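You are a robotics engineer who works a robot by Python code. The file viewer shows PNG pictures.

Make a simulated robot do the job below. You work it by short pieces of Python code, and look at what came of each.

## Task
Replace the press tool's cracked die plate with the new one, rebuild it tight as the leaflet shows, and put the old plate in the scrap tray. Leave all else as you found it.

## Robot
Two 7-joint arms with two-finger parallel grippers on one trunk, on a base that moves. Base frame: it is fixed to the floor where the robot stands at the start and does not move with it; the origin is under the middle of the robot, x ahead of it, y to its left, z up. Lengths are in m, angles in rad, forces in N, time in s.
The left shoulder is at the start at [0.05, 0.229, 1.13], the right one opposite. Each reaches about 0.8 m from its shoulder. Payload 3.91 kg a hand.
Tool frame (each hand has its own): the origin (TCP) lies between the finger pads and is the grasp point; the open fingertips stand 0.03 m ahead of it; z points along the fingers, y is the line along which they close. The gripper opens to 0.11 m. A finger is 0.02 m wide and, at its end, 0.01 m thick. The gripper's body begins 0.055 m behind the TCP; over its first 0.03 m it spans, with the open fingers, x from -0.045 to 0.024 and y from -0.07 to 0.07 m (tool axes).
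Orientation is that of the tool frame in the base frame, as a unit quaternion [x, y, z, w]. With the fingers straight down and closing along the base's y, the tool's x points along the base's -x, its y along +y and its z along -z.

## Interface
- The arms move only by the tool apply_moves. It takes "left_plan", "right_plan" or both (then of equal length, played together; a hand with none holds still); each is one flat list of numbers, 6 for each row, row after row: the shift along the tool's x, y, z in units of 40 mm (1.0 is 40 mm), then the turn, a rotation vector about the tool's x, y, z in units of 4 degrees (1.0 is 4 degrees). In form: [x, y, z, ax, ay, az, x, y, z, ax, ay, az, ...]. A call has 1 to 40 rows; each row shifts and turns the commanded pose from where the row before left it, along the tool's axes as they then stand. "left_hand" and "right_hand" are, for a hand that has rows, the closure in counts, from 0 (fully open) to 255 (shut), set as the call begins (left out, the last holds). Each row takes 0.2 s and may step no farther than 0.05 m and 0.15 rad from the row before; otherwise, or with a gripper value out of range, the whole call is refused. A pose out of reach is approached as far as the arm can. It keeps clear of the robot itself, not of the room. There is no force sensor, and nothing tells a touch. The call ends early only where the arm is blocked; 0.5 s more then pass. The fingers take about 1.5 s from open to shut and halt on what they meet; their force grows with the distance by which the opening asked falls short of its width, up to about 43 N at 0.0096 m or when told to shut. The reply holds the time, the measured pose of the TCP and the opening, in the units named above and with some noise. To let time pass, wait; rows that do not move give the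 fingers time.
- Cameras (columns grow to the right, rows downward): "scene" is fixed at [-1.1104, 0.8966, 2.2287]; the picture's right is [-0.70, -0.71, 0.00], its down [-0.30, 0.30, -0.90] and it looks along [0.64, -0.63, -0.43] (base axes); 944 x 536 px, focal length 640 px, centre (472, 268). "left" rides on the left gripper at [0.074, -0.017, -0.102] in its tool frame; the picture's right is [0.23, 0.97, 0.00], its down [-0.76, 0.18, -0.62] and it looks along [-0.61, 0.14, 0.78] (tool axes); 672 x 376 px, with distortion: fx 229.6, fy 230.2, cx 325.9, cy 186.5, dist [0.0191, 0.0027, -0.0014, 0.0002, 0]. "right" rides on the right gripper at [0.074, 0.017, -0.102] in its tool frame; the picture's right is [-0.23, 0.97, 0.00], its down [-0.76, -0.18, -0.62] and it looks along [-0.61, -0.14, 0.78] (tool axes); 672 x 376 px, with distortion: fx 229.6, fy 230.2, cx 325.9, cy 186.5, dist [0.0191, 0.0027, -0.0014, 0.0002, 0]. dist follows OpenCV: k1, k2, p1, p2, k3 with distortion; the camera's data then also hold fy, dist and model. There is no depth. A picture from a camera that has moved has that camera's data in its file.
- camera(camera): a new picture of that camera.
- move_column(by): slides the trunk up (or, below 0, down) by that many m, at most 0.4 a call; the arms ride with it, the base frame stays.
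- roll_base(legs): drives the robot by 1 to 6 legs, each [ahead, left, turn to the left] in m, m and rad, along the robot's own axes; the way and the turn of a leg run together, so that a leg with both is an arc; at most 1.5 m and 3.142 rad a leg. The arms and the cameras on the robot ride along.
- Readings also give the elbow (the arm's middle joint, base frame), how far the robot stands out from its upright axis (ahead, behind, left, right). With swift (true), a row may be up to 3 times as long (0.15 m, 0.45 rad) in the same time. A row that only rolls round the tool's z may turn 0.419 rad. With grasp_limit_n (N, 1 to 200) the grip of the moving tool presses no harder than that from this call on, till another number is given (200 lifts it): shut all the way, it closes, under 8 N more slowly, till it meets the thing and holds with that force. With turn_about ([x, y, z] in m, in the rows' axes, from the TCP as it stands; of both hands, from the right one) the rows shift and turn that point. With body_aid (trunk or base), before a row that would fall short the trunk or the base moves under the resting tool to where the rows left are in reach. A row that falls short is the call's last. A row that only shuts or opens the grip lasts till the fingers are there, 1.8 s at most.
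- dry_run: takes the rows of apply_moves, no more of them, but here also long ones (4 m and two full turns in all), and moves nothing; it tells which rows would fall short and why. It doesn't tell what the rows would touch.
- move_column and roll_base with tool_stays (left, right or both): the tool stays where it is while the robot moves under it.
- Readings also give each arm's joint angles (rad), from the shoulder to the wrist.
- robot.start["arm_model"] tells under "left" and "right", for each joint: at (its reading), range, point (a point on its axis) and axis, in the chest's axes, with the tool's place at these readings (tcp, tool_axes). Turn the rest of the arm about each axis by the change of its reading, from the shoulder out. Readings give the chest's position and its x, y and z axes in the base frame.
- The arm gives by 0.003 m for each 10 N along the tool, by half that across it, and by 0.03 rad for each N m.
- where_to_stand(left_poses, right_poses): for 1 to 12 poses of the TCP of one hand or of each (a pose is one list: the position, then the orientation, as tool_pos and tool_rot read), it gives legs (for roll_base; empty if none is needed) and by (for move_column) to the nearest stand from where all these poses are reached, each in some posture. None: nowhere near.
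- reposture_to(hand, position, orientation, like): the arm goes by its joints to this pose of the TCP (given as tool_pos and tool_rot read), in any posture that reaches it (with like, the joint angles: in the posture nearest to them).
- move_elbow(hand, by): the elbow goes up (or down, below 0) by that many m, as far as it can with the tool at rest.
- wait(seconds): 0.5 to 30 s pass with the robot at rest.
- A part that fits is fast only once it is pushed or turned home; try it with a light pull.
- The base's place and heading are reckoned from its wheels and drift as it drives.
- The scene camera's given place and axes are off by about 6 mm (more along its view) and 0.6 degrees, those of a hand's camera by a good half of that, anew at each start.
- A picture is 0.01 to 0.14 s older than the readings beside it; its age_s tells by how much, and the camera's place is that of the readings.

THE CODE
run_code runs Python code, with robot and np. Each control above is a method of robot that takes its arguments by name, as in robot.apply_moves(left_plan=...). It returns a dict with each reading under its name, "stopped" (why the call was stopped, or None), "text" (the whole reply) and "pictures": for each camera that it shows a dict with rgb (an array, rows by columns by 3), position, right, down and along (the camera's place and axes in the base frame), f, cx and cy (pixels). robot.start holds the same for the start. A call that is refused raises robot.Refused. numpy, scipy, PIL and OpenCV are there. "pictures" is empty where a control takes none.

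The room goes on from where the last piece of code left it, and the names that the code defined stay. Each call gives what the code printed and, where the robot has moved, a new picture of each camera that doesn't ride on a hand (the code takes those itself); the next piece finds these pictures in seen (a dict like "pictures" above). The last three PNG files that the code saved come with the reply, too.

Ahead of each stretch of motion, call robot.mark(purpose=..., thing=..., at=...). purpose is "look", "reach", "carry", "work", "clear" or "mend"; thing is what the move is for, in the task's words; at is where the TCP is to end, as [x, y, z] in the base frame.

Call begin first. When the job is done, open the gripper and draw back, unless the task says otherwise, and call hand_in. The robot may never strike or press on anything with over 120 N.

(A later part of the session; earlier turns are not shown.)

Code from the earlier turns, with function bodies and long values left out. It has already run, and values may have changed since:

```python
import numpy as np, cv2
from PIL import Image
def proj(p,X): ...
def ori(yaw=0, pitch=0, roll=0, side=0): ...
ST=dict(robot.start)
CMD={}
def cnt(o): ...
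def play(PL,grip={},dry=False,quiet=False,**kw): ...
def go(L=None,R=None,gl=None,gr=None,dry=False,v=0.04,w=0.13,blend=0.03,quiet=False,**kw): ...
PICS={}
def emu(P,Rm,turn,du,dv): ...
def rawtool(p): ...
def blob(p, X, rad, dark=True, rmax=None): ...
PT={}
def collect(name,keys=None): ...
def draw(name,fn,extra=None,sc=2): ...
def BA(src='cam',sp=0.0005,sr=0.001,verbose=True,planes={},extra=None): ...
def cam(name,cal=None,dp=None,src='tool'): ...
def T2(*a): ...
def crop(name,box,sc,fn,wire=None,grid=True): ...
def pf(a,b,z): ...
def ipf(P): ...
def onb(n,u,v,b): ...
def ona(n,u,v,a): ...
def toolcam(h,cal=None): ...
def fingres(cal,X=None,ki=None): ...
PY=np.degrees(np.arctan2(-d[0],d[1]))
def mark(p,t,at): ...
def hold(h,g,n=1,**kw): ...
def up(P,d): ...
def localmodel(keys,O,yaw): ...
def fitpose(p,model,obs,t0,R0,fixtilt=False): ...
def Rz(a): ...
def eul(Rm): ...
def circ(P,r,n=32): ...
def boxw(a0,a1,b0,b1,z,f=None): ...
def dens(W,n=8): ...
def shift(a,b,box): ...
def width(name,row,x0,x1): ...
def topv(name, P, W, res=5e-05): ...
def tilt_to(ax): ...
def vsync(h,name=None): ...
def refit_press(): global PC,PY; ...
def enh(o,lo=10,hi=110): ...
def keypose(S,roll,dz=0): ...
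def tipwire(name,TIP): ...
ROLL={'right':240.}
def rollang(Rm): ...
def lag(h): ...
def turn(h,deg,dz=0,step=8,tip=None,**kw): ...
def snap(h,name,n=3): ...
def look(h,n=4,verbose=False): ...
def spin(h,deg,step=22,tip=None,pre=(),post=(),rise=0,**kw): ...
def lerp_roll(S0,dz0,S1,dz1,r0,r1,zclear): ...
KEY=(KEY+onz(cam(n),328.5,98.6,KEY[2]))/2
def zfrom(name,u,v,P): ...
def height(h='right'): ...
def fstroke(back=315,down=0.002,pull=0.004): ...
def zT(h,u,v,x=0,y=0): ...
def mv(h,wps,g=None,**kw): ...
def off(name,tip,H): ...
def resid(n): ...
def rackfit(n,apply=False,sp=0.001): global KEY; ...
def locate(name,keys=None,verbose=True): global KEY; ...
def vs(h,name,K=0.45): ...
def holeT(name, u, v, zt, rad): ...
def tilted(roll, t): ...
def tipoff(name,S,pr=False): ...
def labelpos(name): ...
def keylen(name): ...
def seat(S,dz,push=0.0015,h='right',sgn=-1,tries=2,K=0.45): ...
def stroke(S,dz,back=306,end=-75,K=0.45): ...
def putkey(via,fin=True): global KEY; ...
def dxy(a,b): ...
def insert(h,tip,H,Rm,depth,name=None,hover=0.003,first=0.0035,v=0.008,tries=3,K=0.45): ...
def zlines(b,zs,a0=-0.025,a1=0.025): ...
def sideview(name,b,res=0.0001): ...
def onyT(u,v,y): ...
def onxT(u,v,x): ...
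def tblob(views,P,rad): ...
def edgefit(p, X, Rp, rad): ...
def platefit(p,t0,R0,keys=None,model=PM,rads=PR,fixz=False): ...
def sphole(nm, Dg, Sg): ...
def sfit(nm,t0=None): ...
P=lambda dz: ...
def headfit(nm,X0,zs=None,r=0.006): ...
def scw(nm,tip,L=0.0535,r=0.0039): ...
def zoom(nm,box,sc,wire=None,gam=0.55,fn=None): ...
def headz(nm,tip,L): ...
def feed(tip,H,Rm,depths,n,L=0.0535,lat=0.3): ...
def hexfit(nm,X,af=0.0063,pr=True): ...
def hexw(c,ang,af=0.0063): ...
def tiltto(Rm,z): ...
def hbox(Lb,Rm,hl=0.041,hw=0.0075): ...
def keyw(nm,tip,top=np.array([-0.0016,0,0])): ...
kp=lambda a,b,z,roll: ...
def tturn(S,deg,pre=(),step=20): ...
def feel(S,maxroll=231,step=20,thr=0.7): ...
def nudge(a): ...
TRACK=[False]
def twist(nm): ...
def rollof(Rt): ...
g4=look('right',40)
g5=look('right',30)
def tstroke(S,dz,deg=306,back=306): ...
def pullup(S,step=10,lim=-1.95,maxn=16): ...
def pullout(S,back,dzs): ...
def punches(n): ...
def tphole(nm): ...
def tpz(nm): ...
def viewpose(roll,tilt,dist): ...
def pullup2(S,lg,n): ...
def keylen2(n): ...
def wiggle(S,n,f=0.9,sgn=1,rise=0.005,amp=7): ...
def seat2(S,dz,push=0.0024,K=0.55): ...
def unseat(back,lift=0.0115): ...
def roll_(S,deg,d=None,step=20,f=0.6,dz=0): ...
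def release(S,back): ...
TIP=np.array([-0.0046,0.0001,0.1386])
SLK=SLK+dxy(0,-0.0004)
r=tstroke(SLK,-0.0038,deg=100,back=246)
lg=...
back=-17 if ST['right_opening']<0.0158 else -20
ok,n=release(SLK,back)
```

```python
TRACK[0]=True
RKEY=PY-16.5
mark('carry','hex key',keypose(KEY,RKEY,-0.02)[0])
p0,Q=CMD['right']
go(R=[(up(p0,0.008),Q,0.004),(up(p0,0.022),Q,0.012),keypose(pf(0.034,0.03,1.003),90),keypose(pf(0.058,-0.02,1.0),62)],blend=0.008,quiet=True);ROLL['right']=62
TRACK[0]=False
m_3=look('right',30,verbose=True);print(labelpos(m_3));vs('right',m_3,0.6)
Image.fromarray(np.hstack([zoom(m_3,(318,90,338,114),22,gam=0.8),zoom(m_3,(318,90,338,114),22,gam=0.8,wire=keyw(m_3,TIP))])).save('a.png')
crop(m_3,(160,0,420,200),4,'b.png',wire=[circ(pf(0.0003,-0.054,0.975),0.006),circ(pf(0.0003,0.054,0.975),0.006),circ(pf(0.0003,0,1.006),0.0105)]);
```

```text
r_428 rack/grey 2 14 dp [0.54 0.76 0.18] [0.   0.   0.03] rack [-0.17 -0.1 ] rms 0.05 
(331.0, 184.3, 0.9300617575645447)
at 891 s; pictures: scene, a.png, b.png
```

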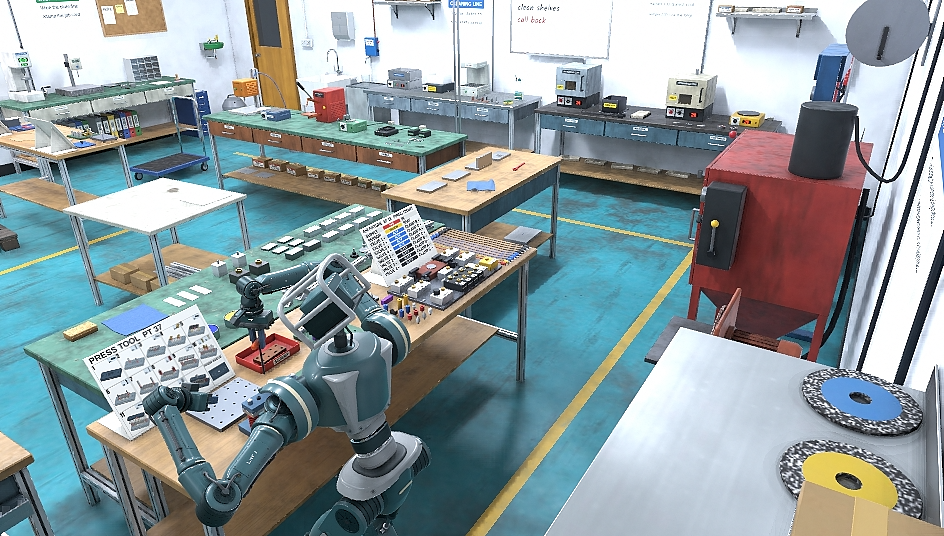

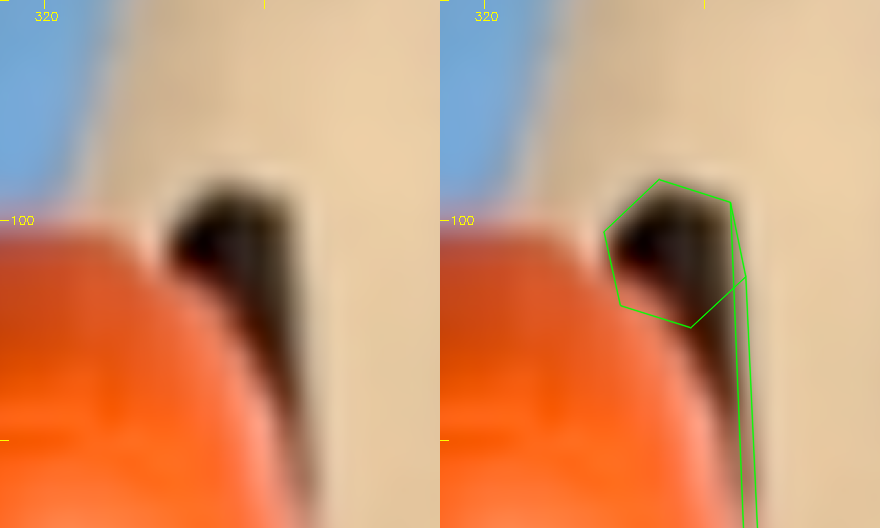

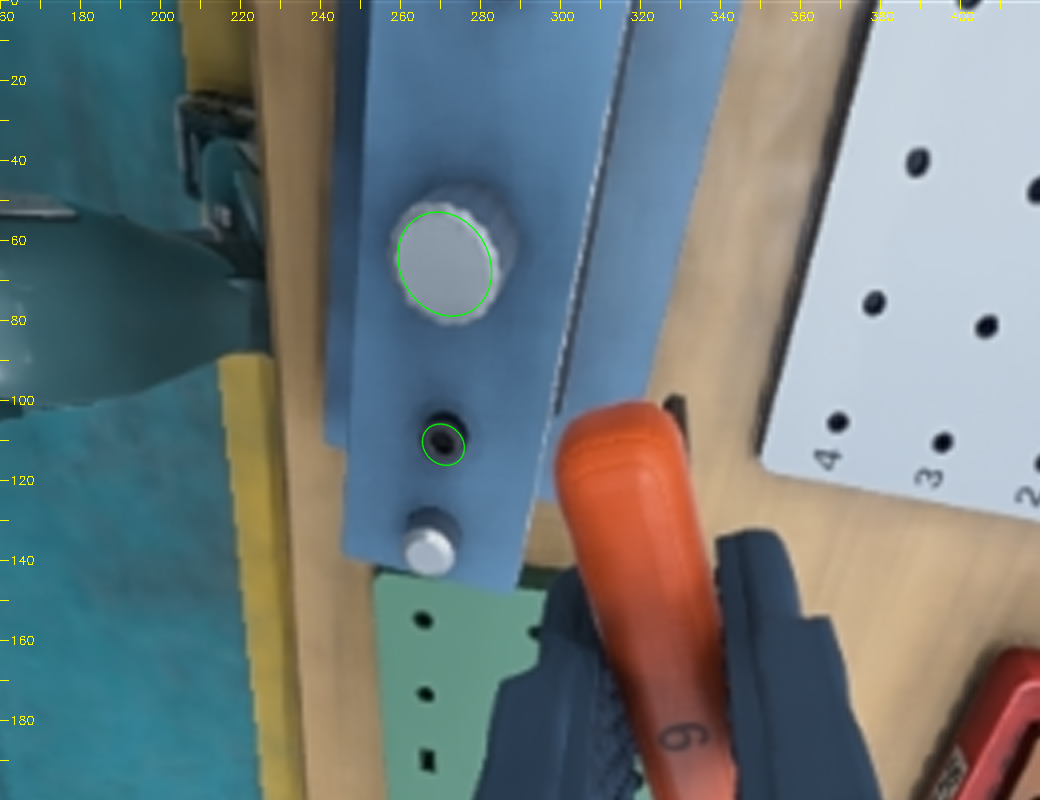

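```python
TIP=np.array([-0.0054,0.0001,0.1402]);TRACK[0]=True
Rw=[keypose(pf(0.085,-0.13,0.985),35),keypose(pf(0.108,-0.30,0.94),0),keypose(KEY,RKEY,0.04),keypose(KEY,RKEY,0.014)+(0.02,),keypose(KEY,RKEY,0.0075)+(0.008,)]
go(R=Rw,blend=0.02,quiet=True);ROLL['right']=RKEY
n=look('right',16,verbose=True);off(n,TIP,KEY)
Image.fromarray(np.hstack([zoom(n,(316,84,340,112),20,gam=0.7),zoom(n,(316,84,340,112),20,gam=0.7,wire=keyw(n,TIP)+[(circ(KEY,0.004),(255,0,0))])])).save('a.png')
```

```text
r_429 rack/grey 6 10 dp [-0.22 -0.16  1.18] [ 0.02 -0.01 -0.03] rack [0.31 0.17] rms 0.06 
r_429 off mm [-1.02 -0.55  6.1 ]
at 893 s; pictures: scene, a.png
```

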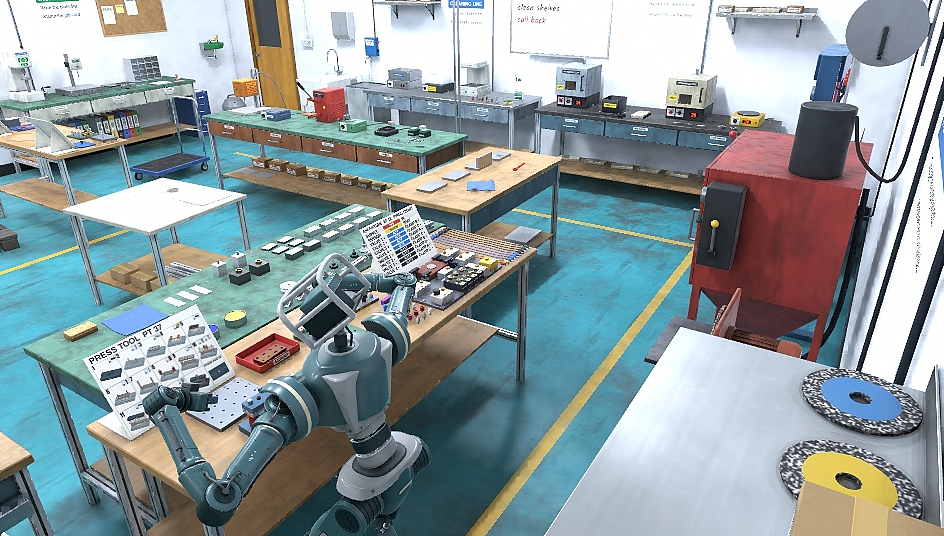

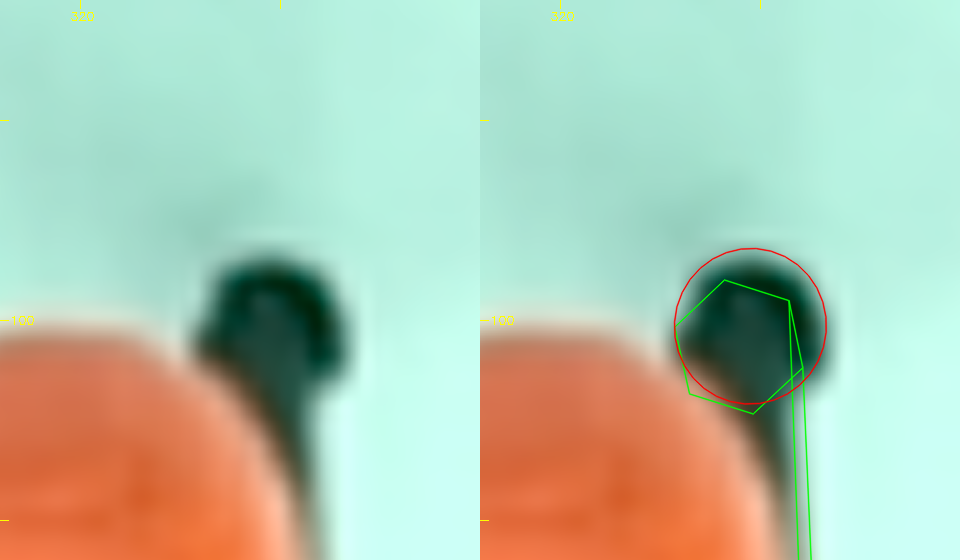

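```python
KEYH=KEY+np.array([0.0003,0.0002,0])
ok,n=insert('right',TIP,KEYH,ori(PY,0,RKEY),0.0205,n,hover=0.004,K=0.6)
print(ok,labelpos(n),'press',(cam(n)['T'][0][2]-CMD['right'][0][2])*1000,ipf(PT['k02']))
crop(n,(230,40,430,210),4,'a.png');
```

```text
r_429 off mm [-1.35 -0.7   6.1 ]
r_430 off mm [-0.53  1.19 -1.15]
at the mouth: sliding in
r_431 off mm [ 0.72 -1.16 -0.93]
at the mouth: sliding in
r_432 rack/grey 6 9 dp [0.02 0.24 0.28] [ 0.01  0.01 -0.04] rack [0.38 0.16] rms 0.08 MOVED
r_432 off mm [ 0.65  0.   -1.19]
at the mouth: sliding in
r_433 off mm [ 1.01 -1.75 -0.74]
False (331.0, 184.3, 0.9472911953926086) press 2.7380494094528807 [ 0.101  -0.2509  0.8707]
at 899 s; pictures: scene, a.png
```

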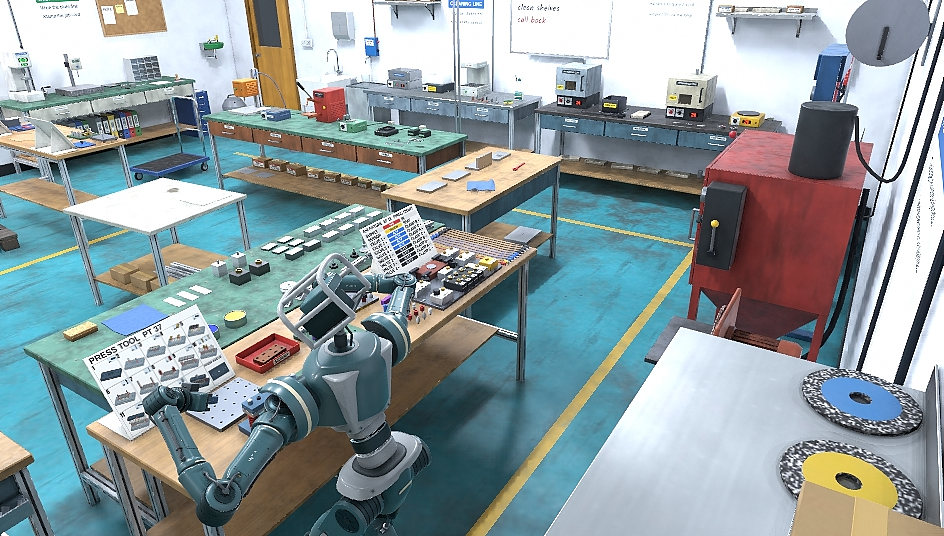

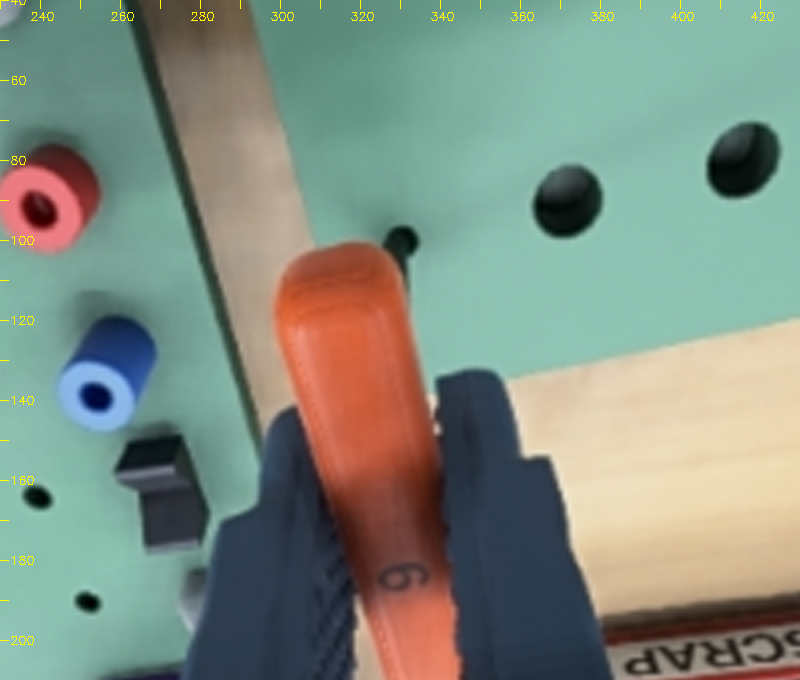

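```python
n=look('right',24);TIP[2]=0.1392
o=[]
for nm in ('r_430','r_431','r_432',n):
    off(nm,TIP,KEY);o.append(np.vstack([zoom(nm,(321,92,338,109),16,gam=0.5),zoom(nm,(321,92,338,109),16,gam=0.5,wire=keyw(nm,TIP)[:1]+[(circ(KEY,0.0038),(255,0,0))])]))
Image.fromarray(np.hstack(o)).save('a.png');print(((ipf(CMD['right'][0]+CMD['right'][1]@TIP)-ipf(KEY))*1000).round(2))
```

```text
r_430 off mm [-0.81  1.12 -0.15]
r_431 off mm [ 0.44 -1.23  0.07]
r_432 off mm [ 0.37 -0.07 -0.19]
r_434 off mm [ 0.72 -1.82  0.26]
[-0.42 -0.32 -2.5 ]
at 899 s; pictures: a.png
```

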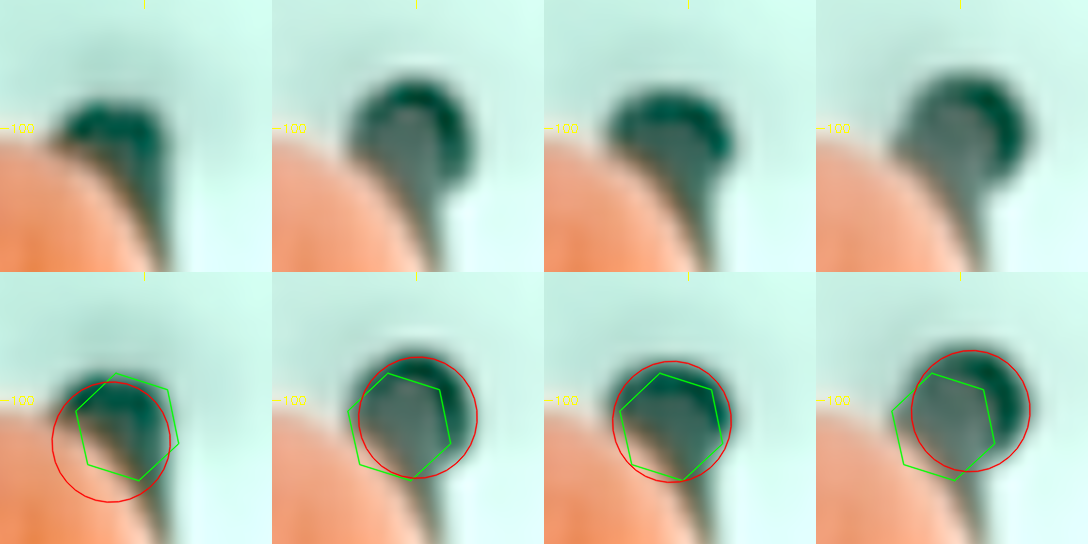

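```python
TIP=np.array([-0.0061,0.0001,0.1392]);Rk=ori(PY,0,RKEY)
mark('mend','hex key',keypose(KEY,RKEY,-0.02)[0])
p0,Q=CMD['right']
mv('right',[(up(p0,0.003),Q,0.004),(up(p0+dxy(-0.0008,0.0008),0.0045),Q,0.004)],blend=0,quiet=True)
n=look('right',12);d=off(n,TIP,KEY)
def dropin(n):
    d=off(n,TIP,KEY);p,Q=CMD['right'];c=up(p+Q@TIP-dxy(d[0],d[1])/1000,-d[2]/1000)
    o=[(up(c,z)-Q@Rz(a)@TIP,Q@Rz(a)) for a,z in ((0,0.001),(7,-0.0005),(14,-0.0012),(7,-0.0016),(0,-0.002),(-7,-0.0024),(0,-0.003))]
    play({'right':o},quiet=True);n=look('right',12);return off(n,TIP,KEY),n
d,n=dropin(n)
Image.fromarray(np.hstack([zoom(n,(321,92,338,109),24,gam=0.5),zoom(n,(321,92,338,109),24,gam=0.5,wire=keyw(n,TIP)[:1]+[(circ(KEY,0.0038),(255,0,0))])])).save('a.png')
```

```text
r_435 off mm [-0.07 -0.46  2.85]
r_435 off mm [-0.07 -0.46  2.85]
r_436 off mm [ 0.17  1.35 -2.95]
at 902 s; pictures: scene, a.png
```

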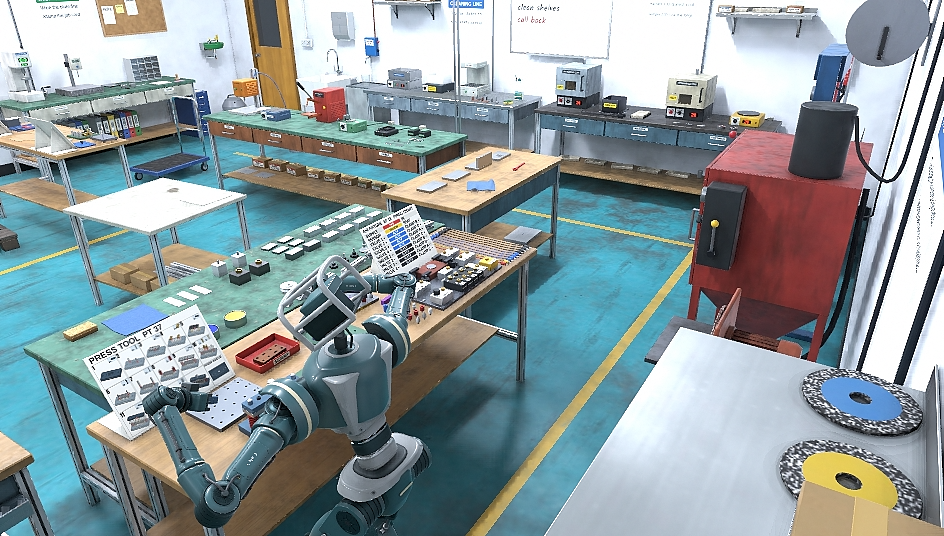

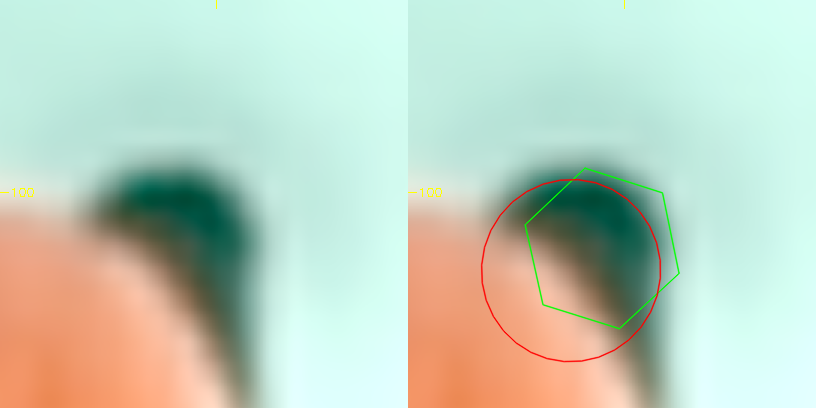

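```python
mark('carry','hex key',keypose(KEY,RKEY,-0.0215)[0])
p0,Q=CMD['right'];sh=dxy(0.0003,-0.001)
mv('right',[(up(p0+sh,-0.003),Q,0.004),(up(p0+sh,-0.0188),Q,0.007)],blend=0,quiet=True)
n=look('right',8);d=off(n,TIP,KEY);print('press',(cam(n)['T'][0][2]-CMD['right'][0][2])*1000,labelpos(n))
if d[2]<-18:
    p0,Q=CMD['right'];END=up(p0,0.11)+dxy(-0.07,-0.01)
    mark('clear','hex key',END)
    play({'right':[(p0,Q)]*4+[(up(p0,0.01),Q),(up(p0,0.035),Q),(up(p0,0.06),Q)]},{'right':cnt(0.06)},quiet=True)
    nk=look('right',12)
    mv('right',[(END,Q)],g=0)
    nf=look('right',16)
    a=crop(nk,(200,20,470,230),2.5,None);Image.fromarray(a).save('a.png');crop(nf,(0,0,672,376),1.6,'b.png')
```

```text
r_437 off mm [  1.27   0.35 -20.78]
press 1.9054805724280088 (330.75, 184.3, 0.9328470826148987)
right t=907.1 pos [ 0.6769 -0.1806  1.0962] err mm [ 0.5 -4.2 -1. ] rot err deg [ 0.11  0.02 -0.06] open 0.11 q [ 1.98  1.27 -1.47  2.05 -1.22  1.94 -2.34]
at 907 s; pictures: scene, a.png, b.png
```

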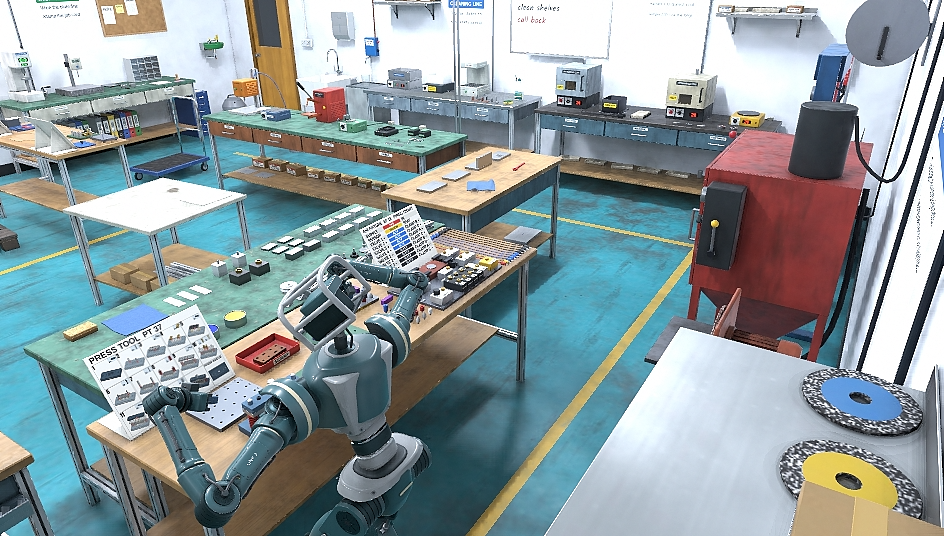

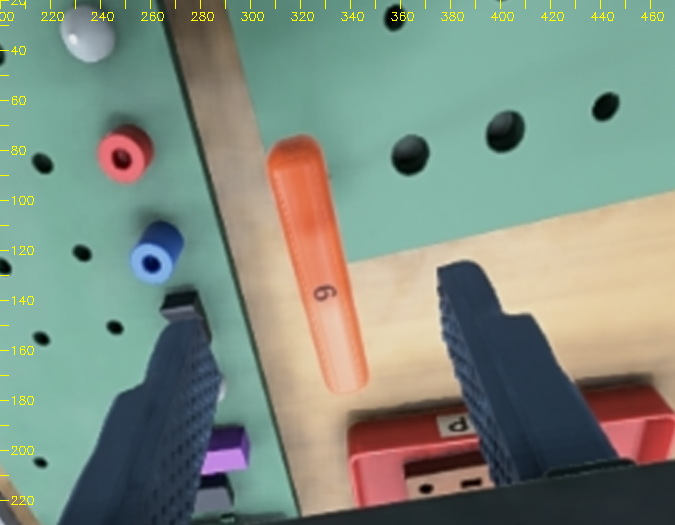

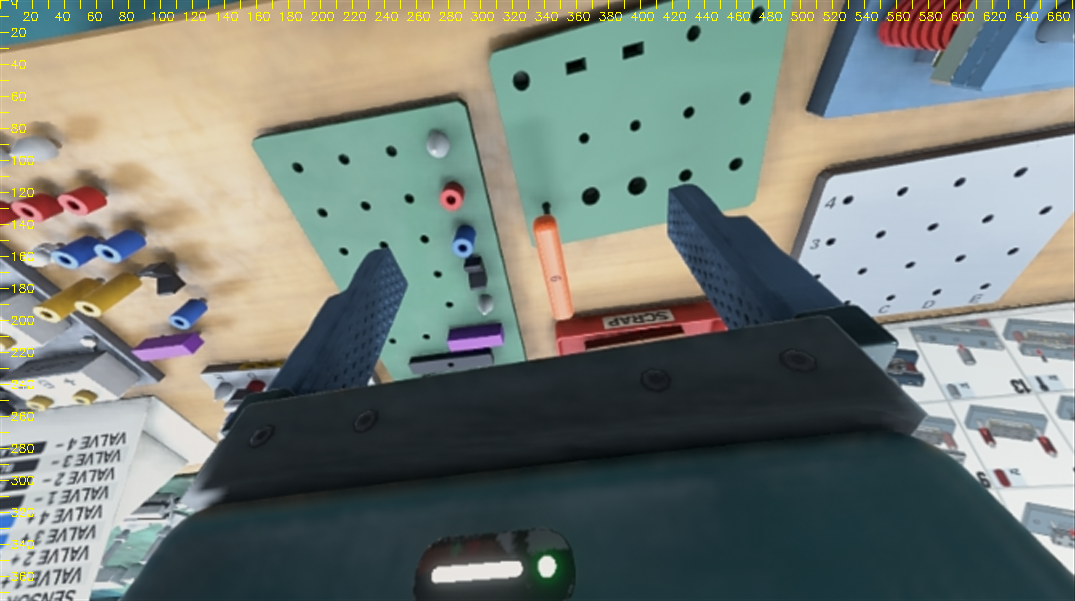

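```python
mark('clear','press tool',CMD['left'][0])
hold('left',0)
snap('left','lv4',24)
im=crop('lv4',(255,0,445,125),6,None,grid=False);Image.fromarray(im[::-1,::-1].copy()).save('a.png')
snap('scene','sf',10)
s0=robot.start['pictures']['scene']['rgb'];s1_=PICS['sf']['rgb']
f=lambda x:cv2.resize(x[190:480,70:550],None,fx=2.4,fy=2.4,interpolation=cv2.INTER_CUBIC)
Image.fromarray(np.vstack([f(s0),f(s1_)])).save('b.png')
o=[]
for nm in (g4,g5,'r_291','r_298','r_301'):
    try:
        c,ang=hexfit(nm,pf(0.0158,-0.0488,0.9176));u,v=np.round(proj(cam(nm),c)[0]).astype(int);print(u,v)
    except Exception as ex: print(nm,ex)
p=cam(g4);c,ang=hexfit(g4,pf(0.0158,-0.0488,0.9176),pr=False)
Image.fromarray(np.hstack([zoom(g4,(230,0,256,22),20),zoom(g4,(230,0,256,22),20,wire=[hexw(c,4),circ(c,0.006)])])).save('c.png')
```

```text
left t=908.5 pos [0.4333 0.4188 1.1551] err mm [-1.7 -1.4  0.1] rot err deg [ 0.13 -0.01  0.18] open 0.1099 q [ 1.81  1.96 -1.2   2.21  2.59 -1.43 -0.77]
r_285 centre [ 15.41 -48.71 917.6 ] corner angle 24.7 (fit 32.5) amp 0.03
242 7
r_286 centre [ 15.6  -48.33 917.6 ] corner angle 36.0 (fit 58.0) amp 0.03
240 11
r_291 centre [ 15.69 -48.54 917.6 ] corner angle 23.1 (fit 8.5) amp 0.03
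237 10
r_298 centre [ 15.59 -48.61 917.6 ] corner angle 20.8 (fit 53.5) amp 0.01
241 11
r_301 centre [ 15.69 -48.56 917.6 ] corner angle 0.4 (fit 3.3) amp 0.02
240 10
at 909 s; pictures: scene, a.png, b.png, c.png
```

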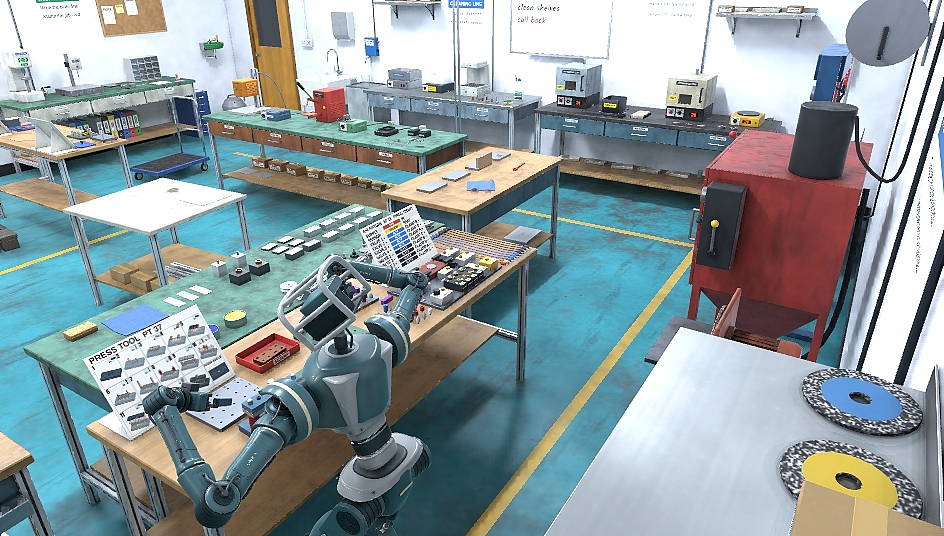

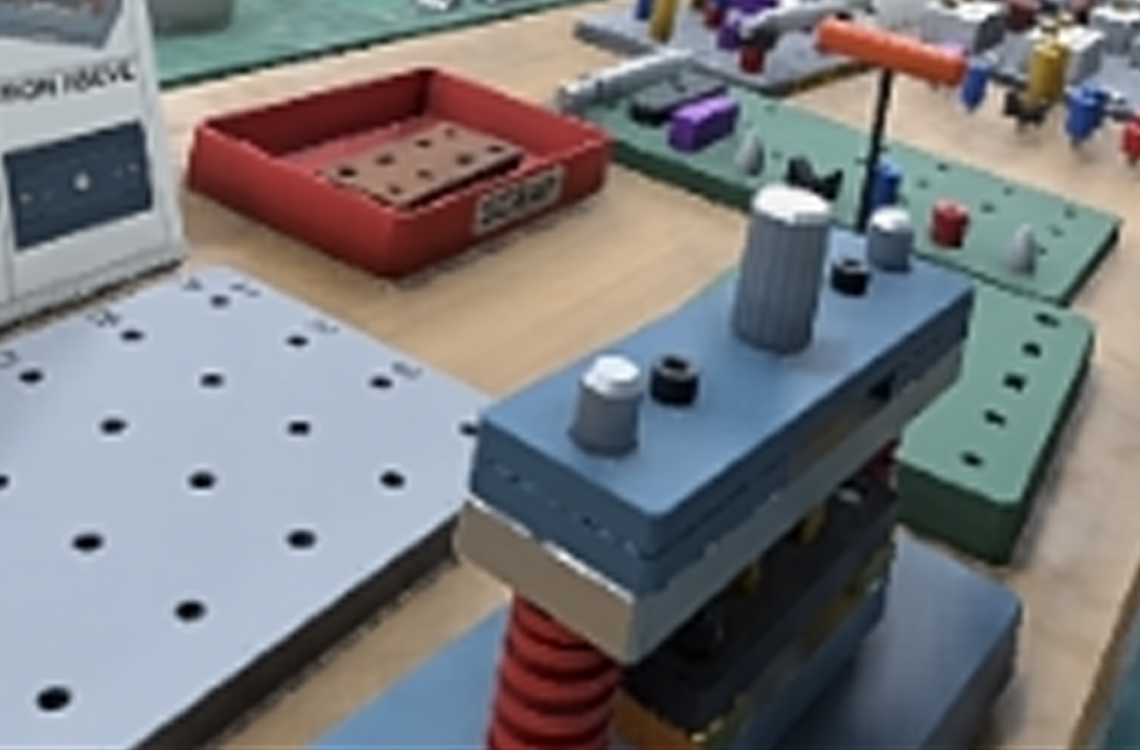

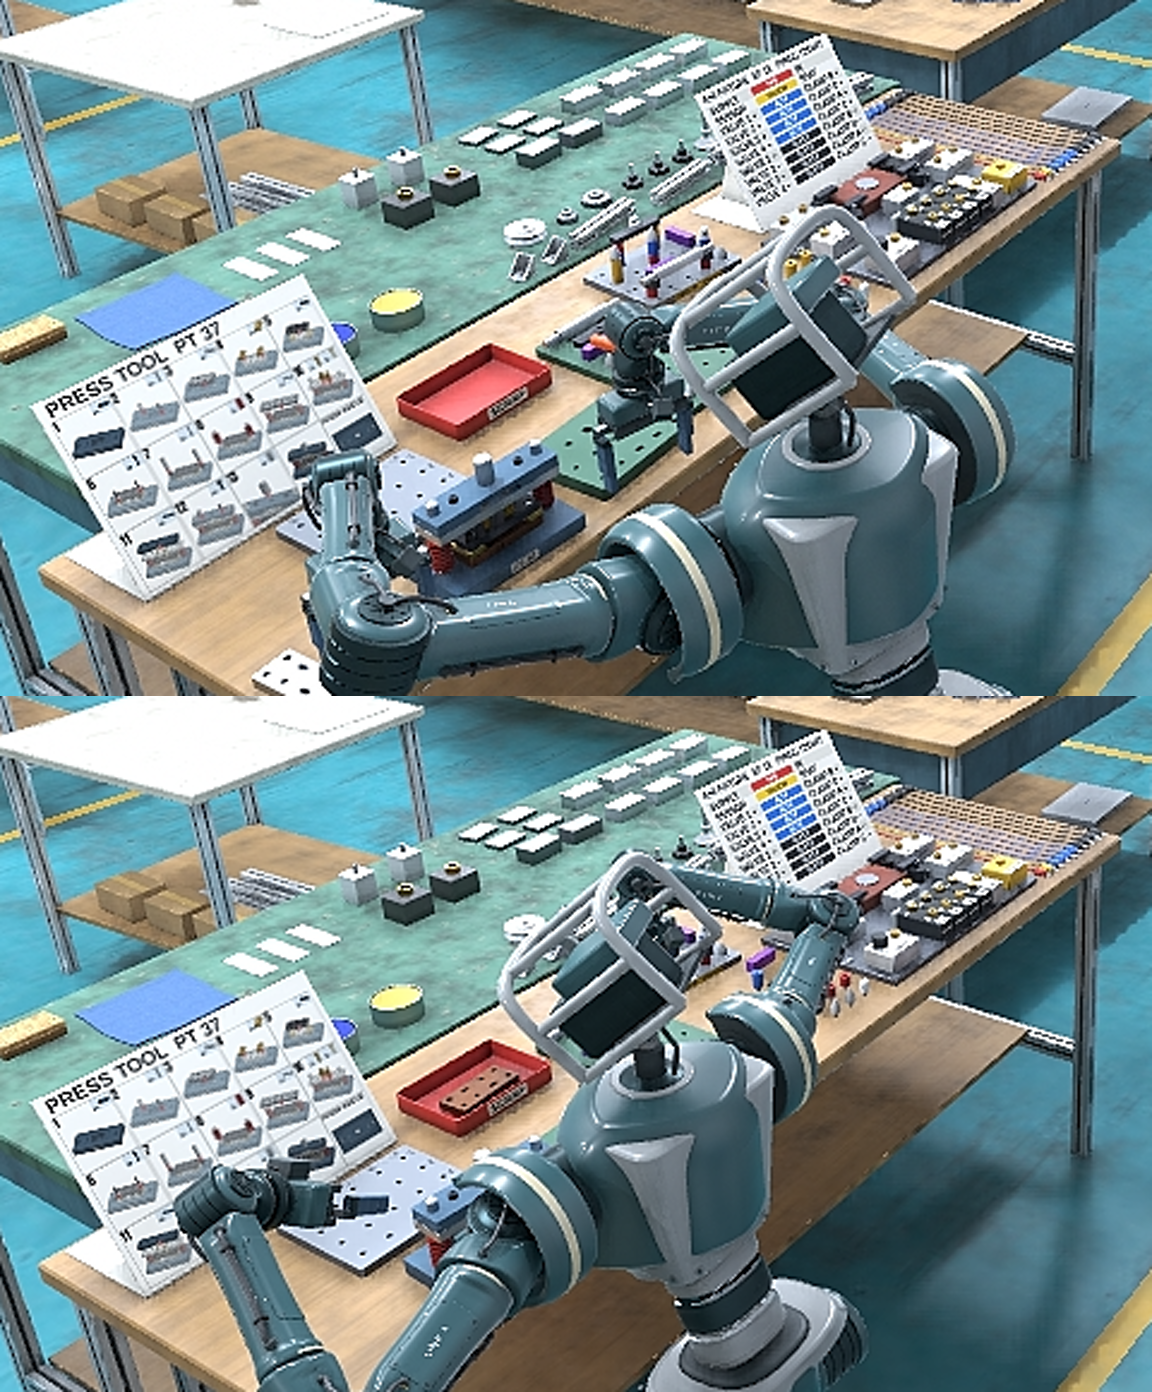

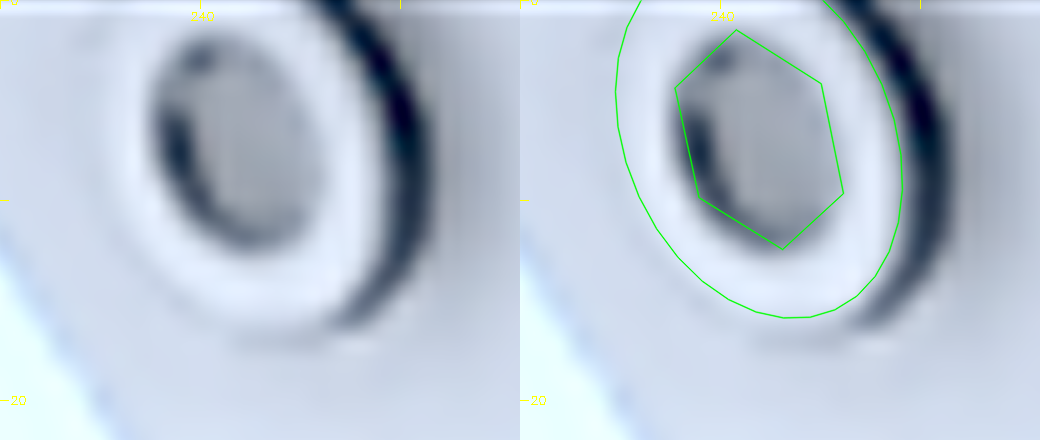

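Request:
hand_in()

```text
Handed in.
```

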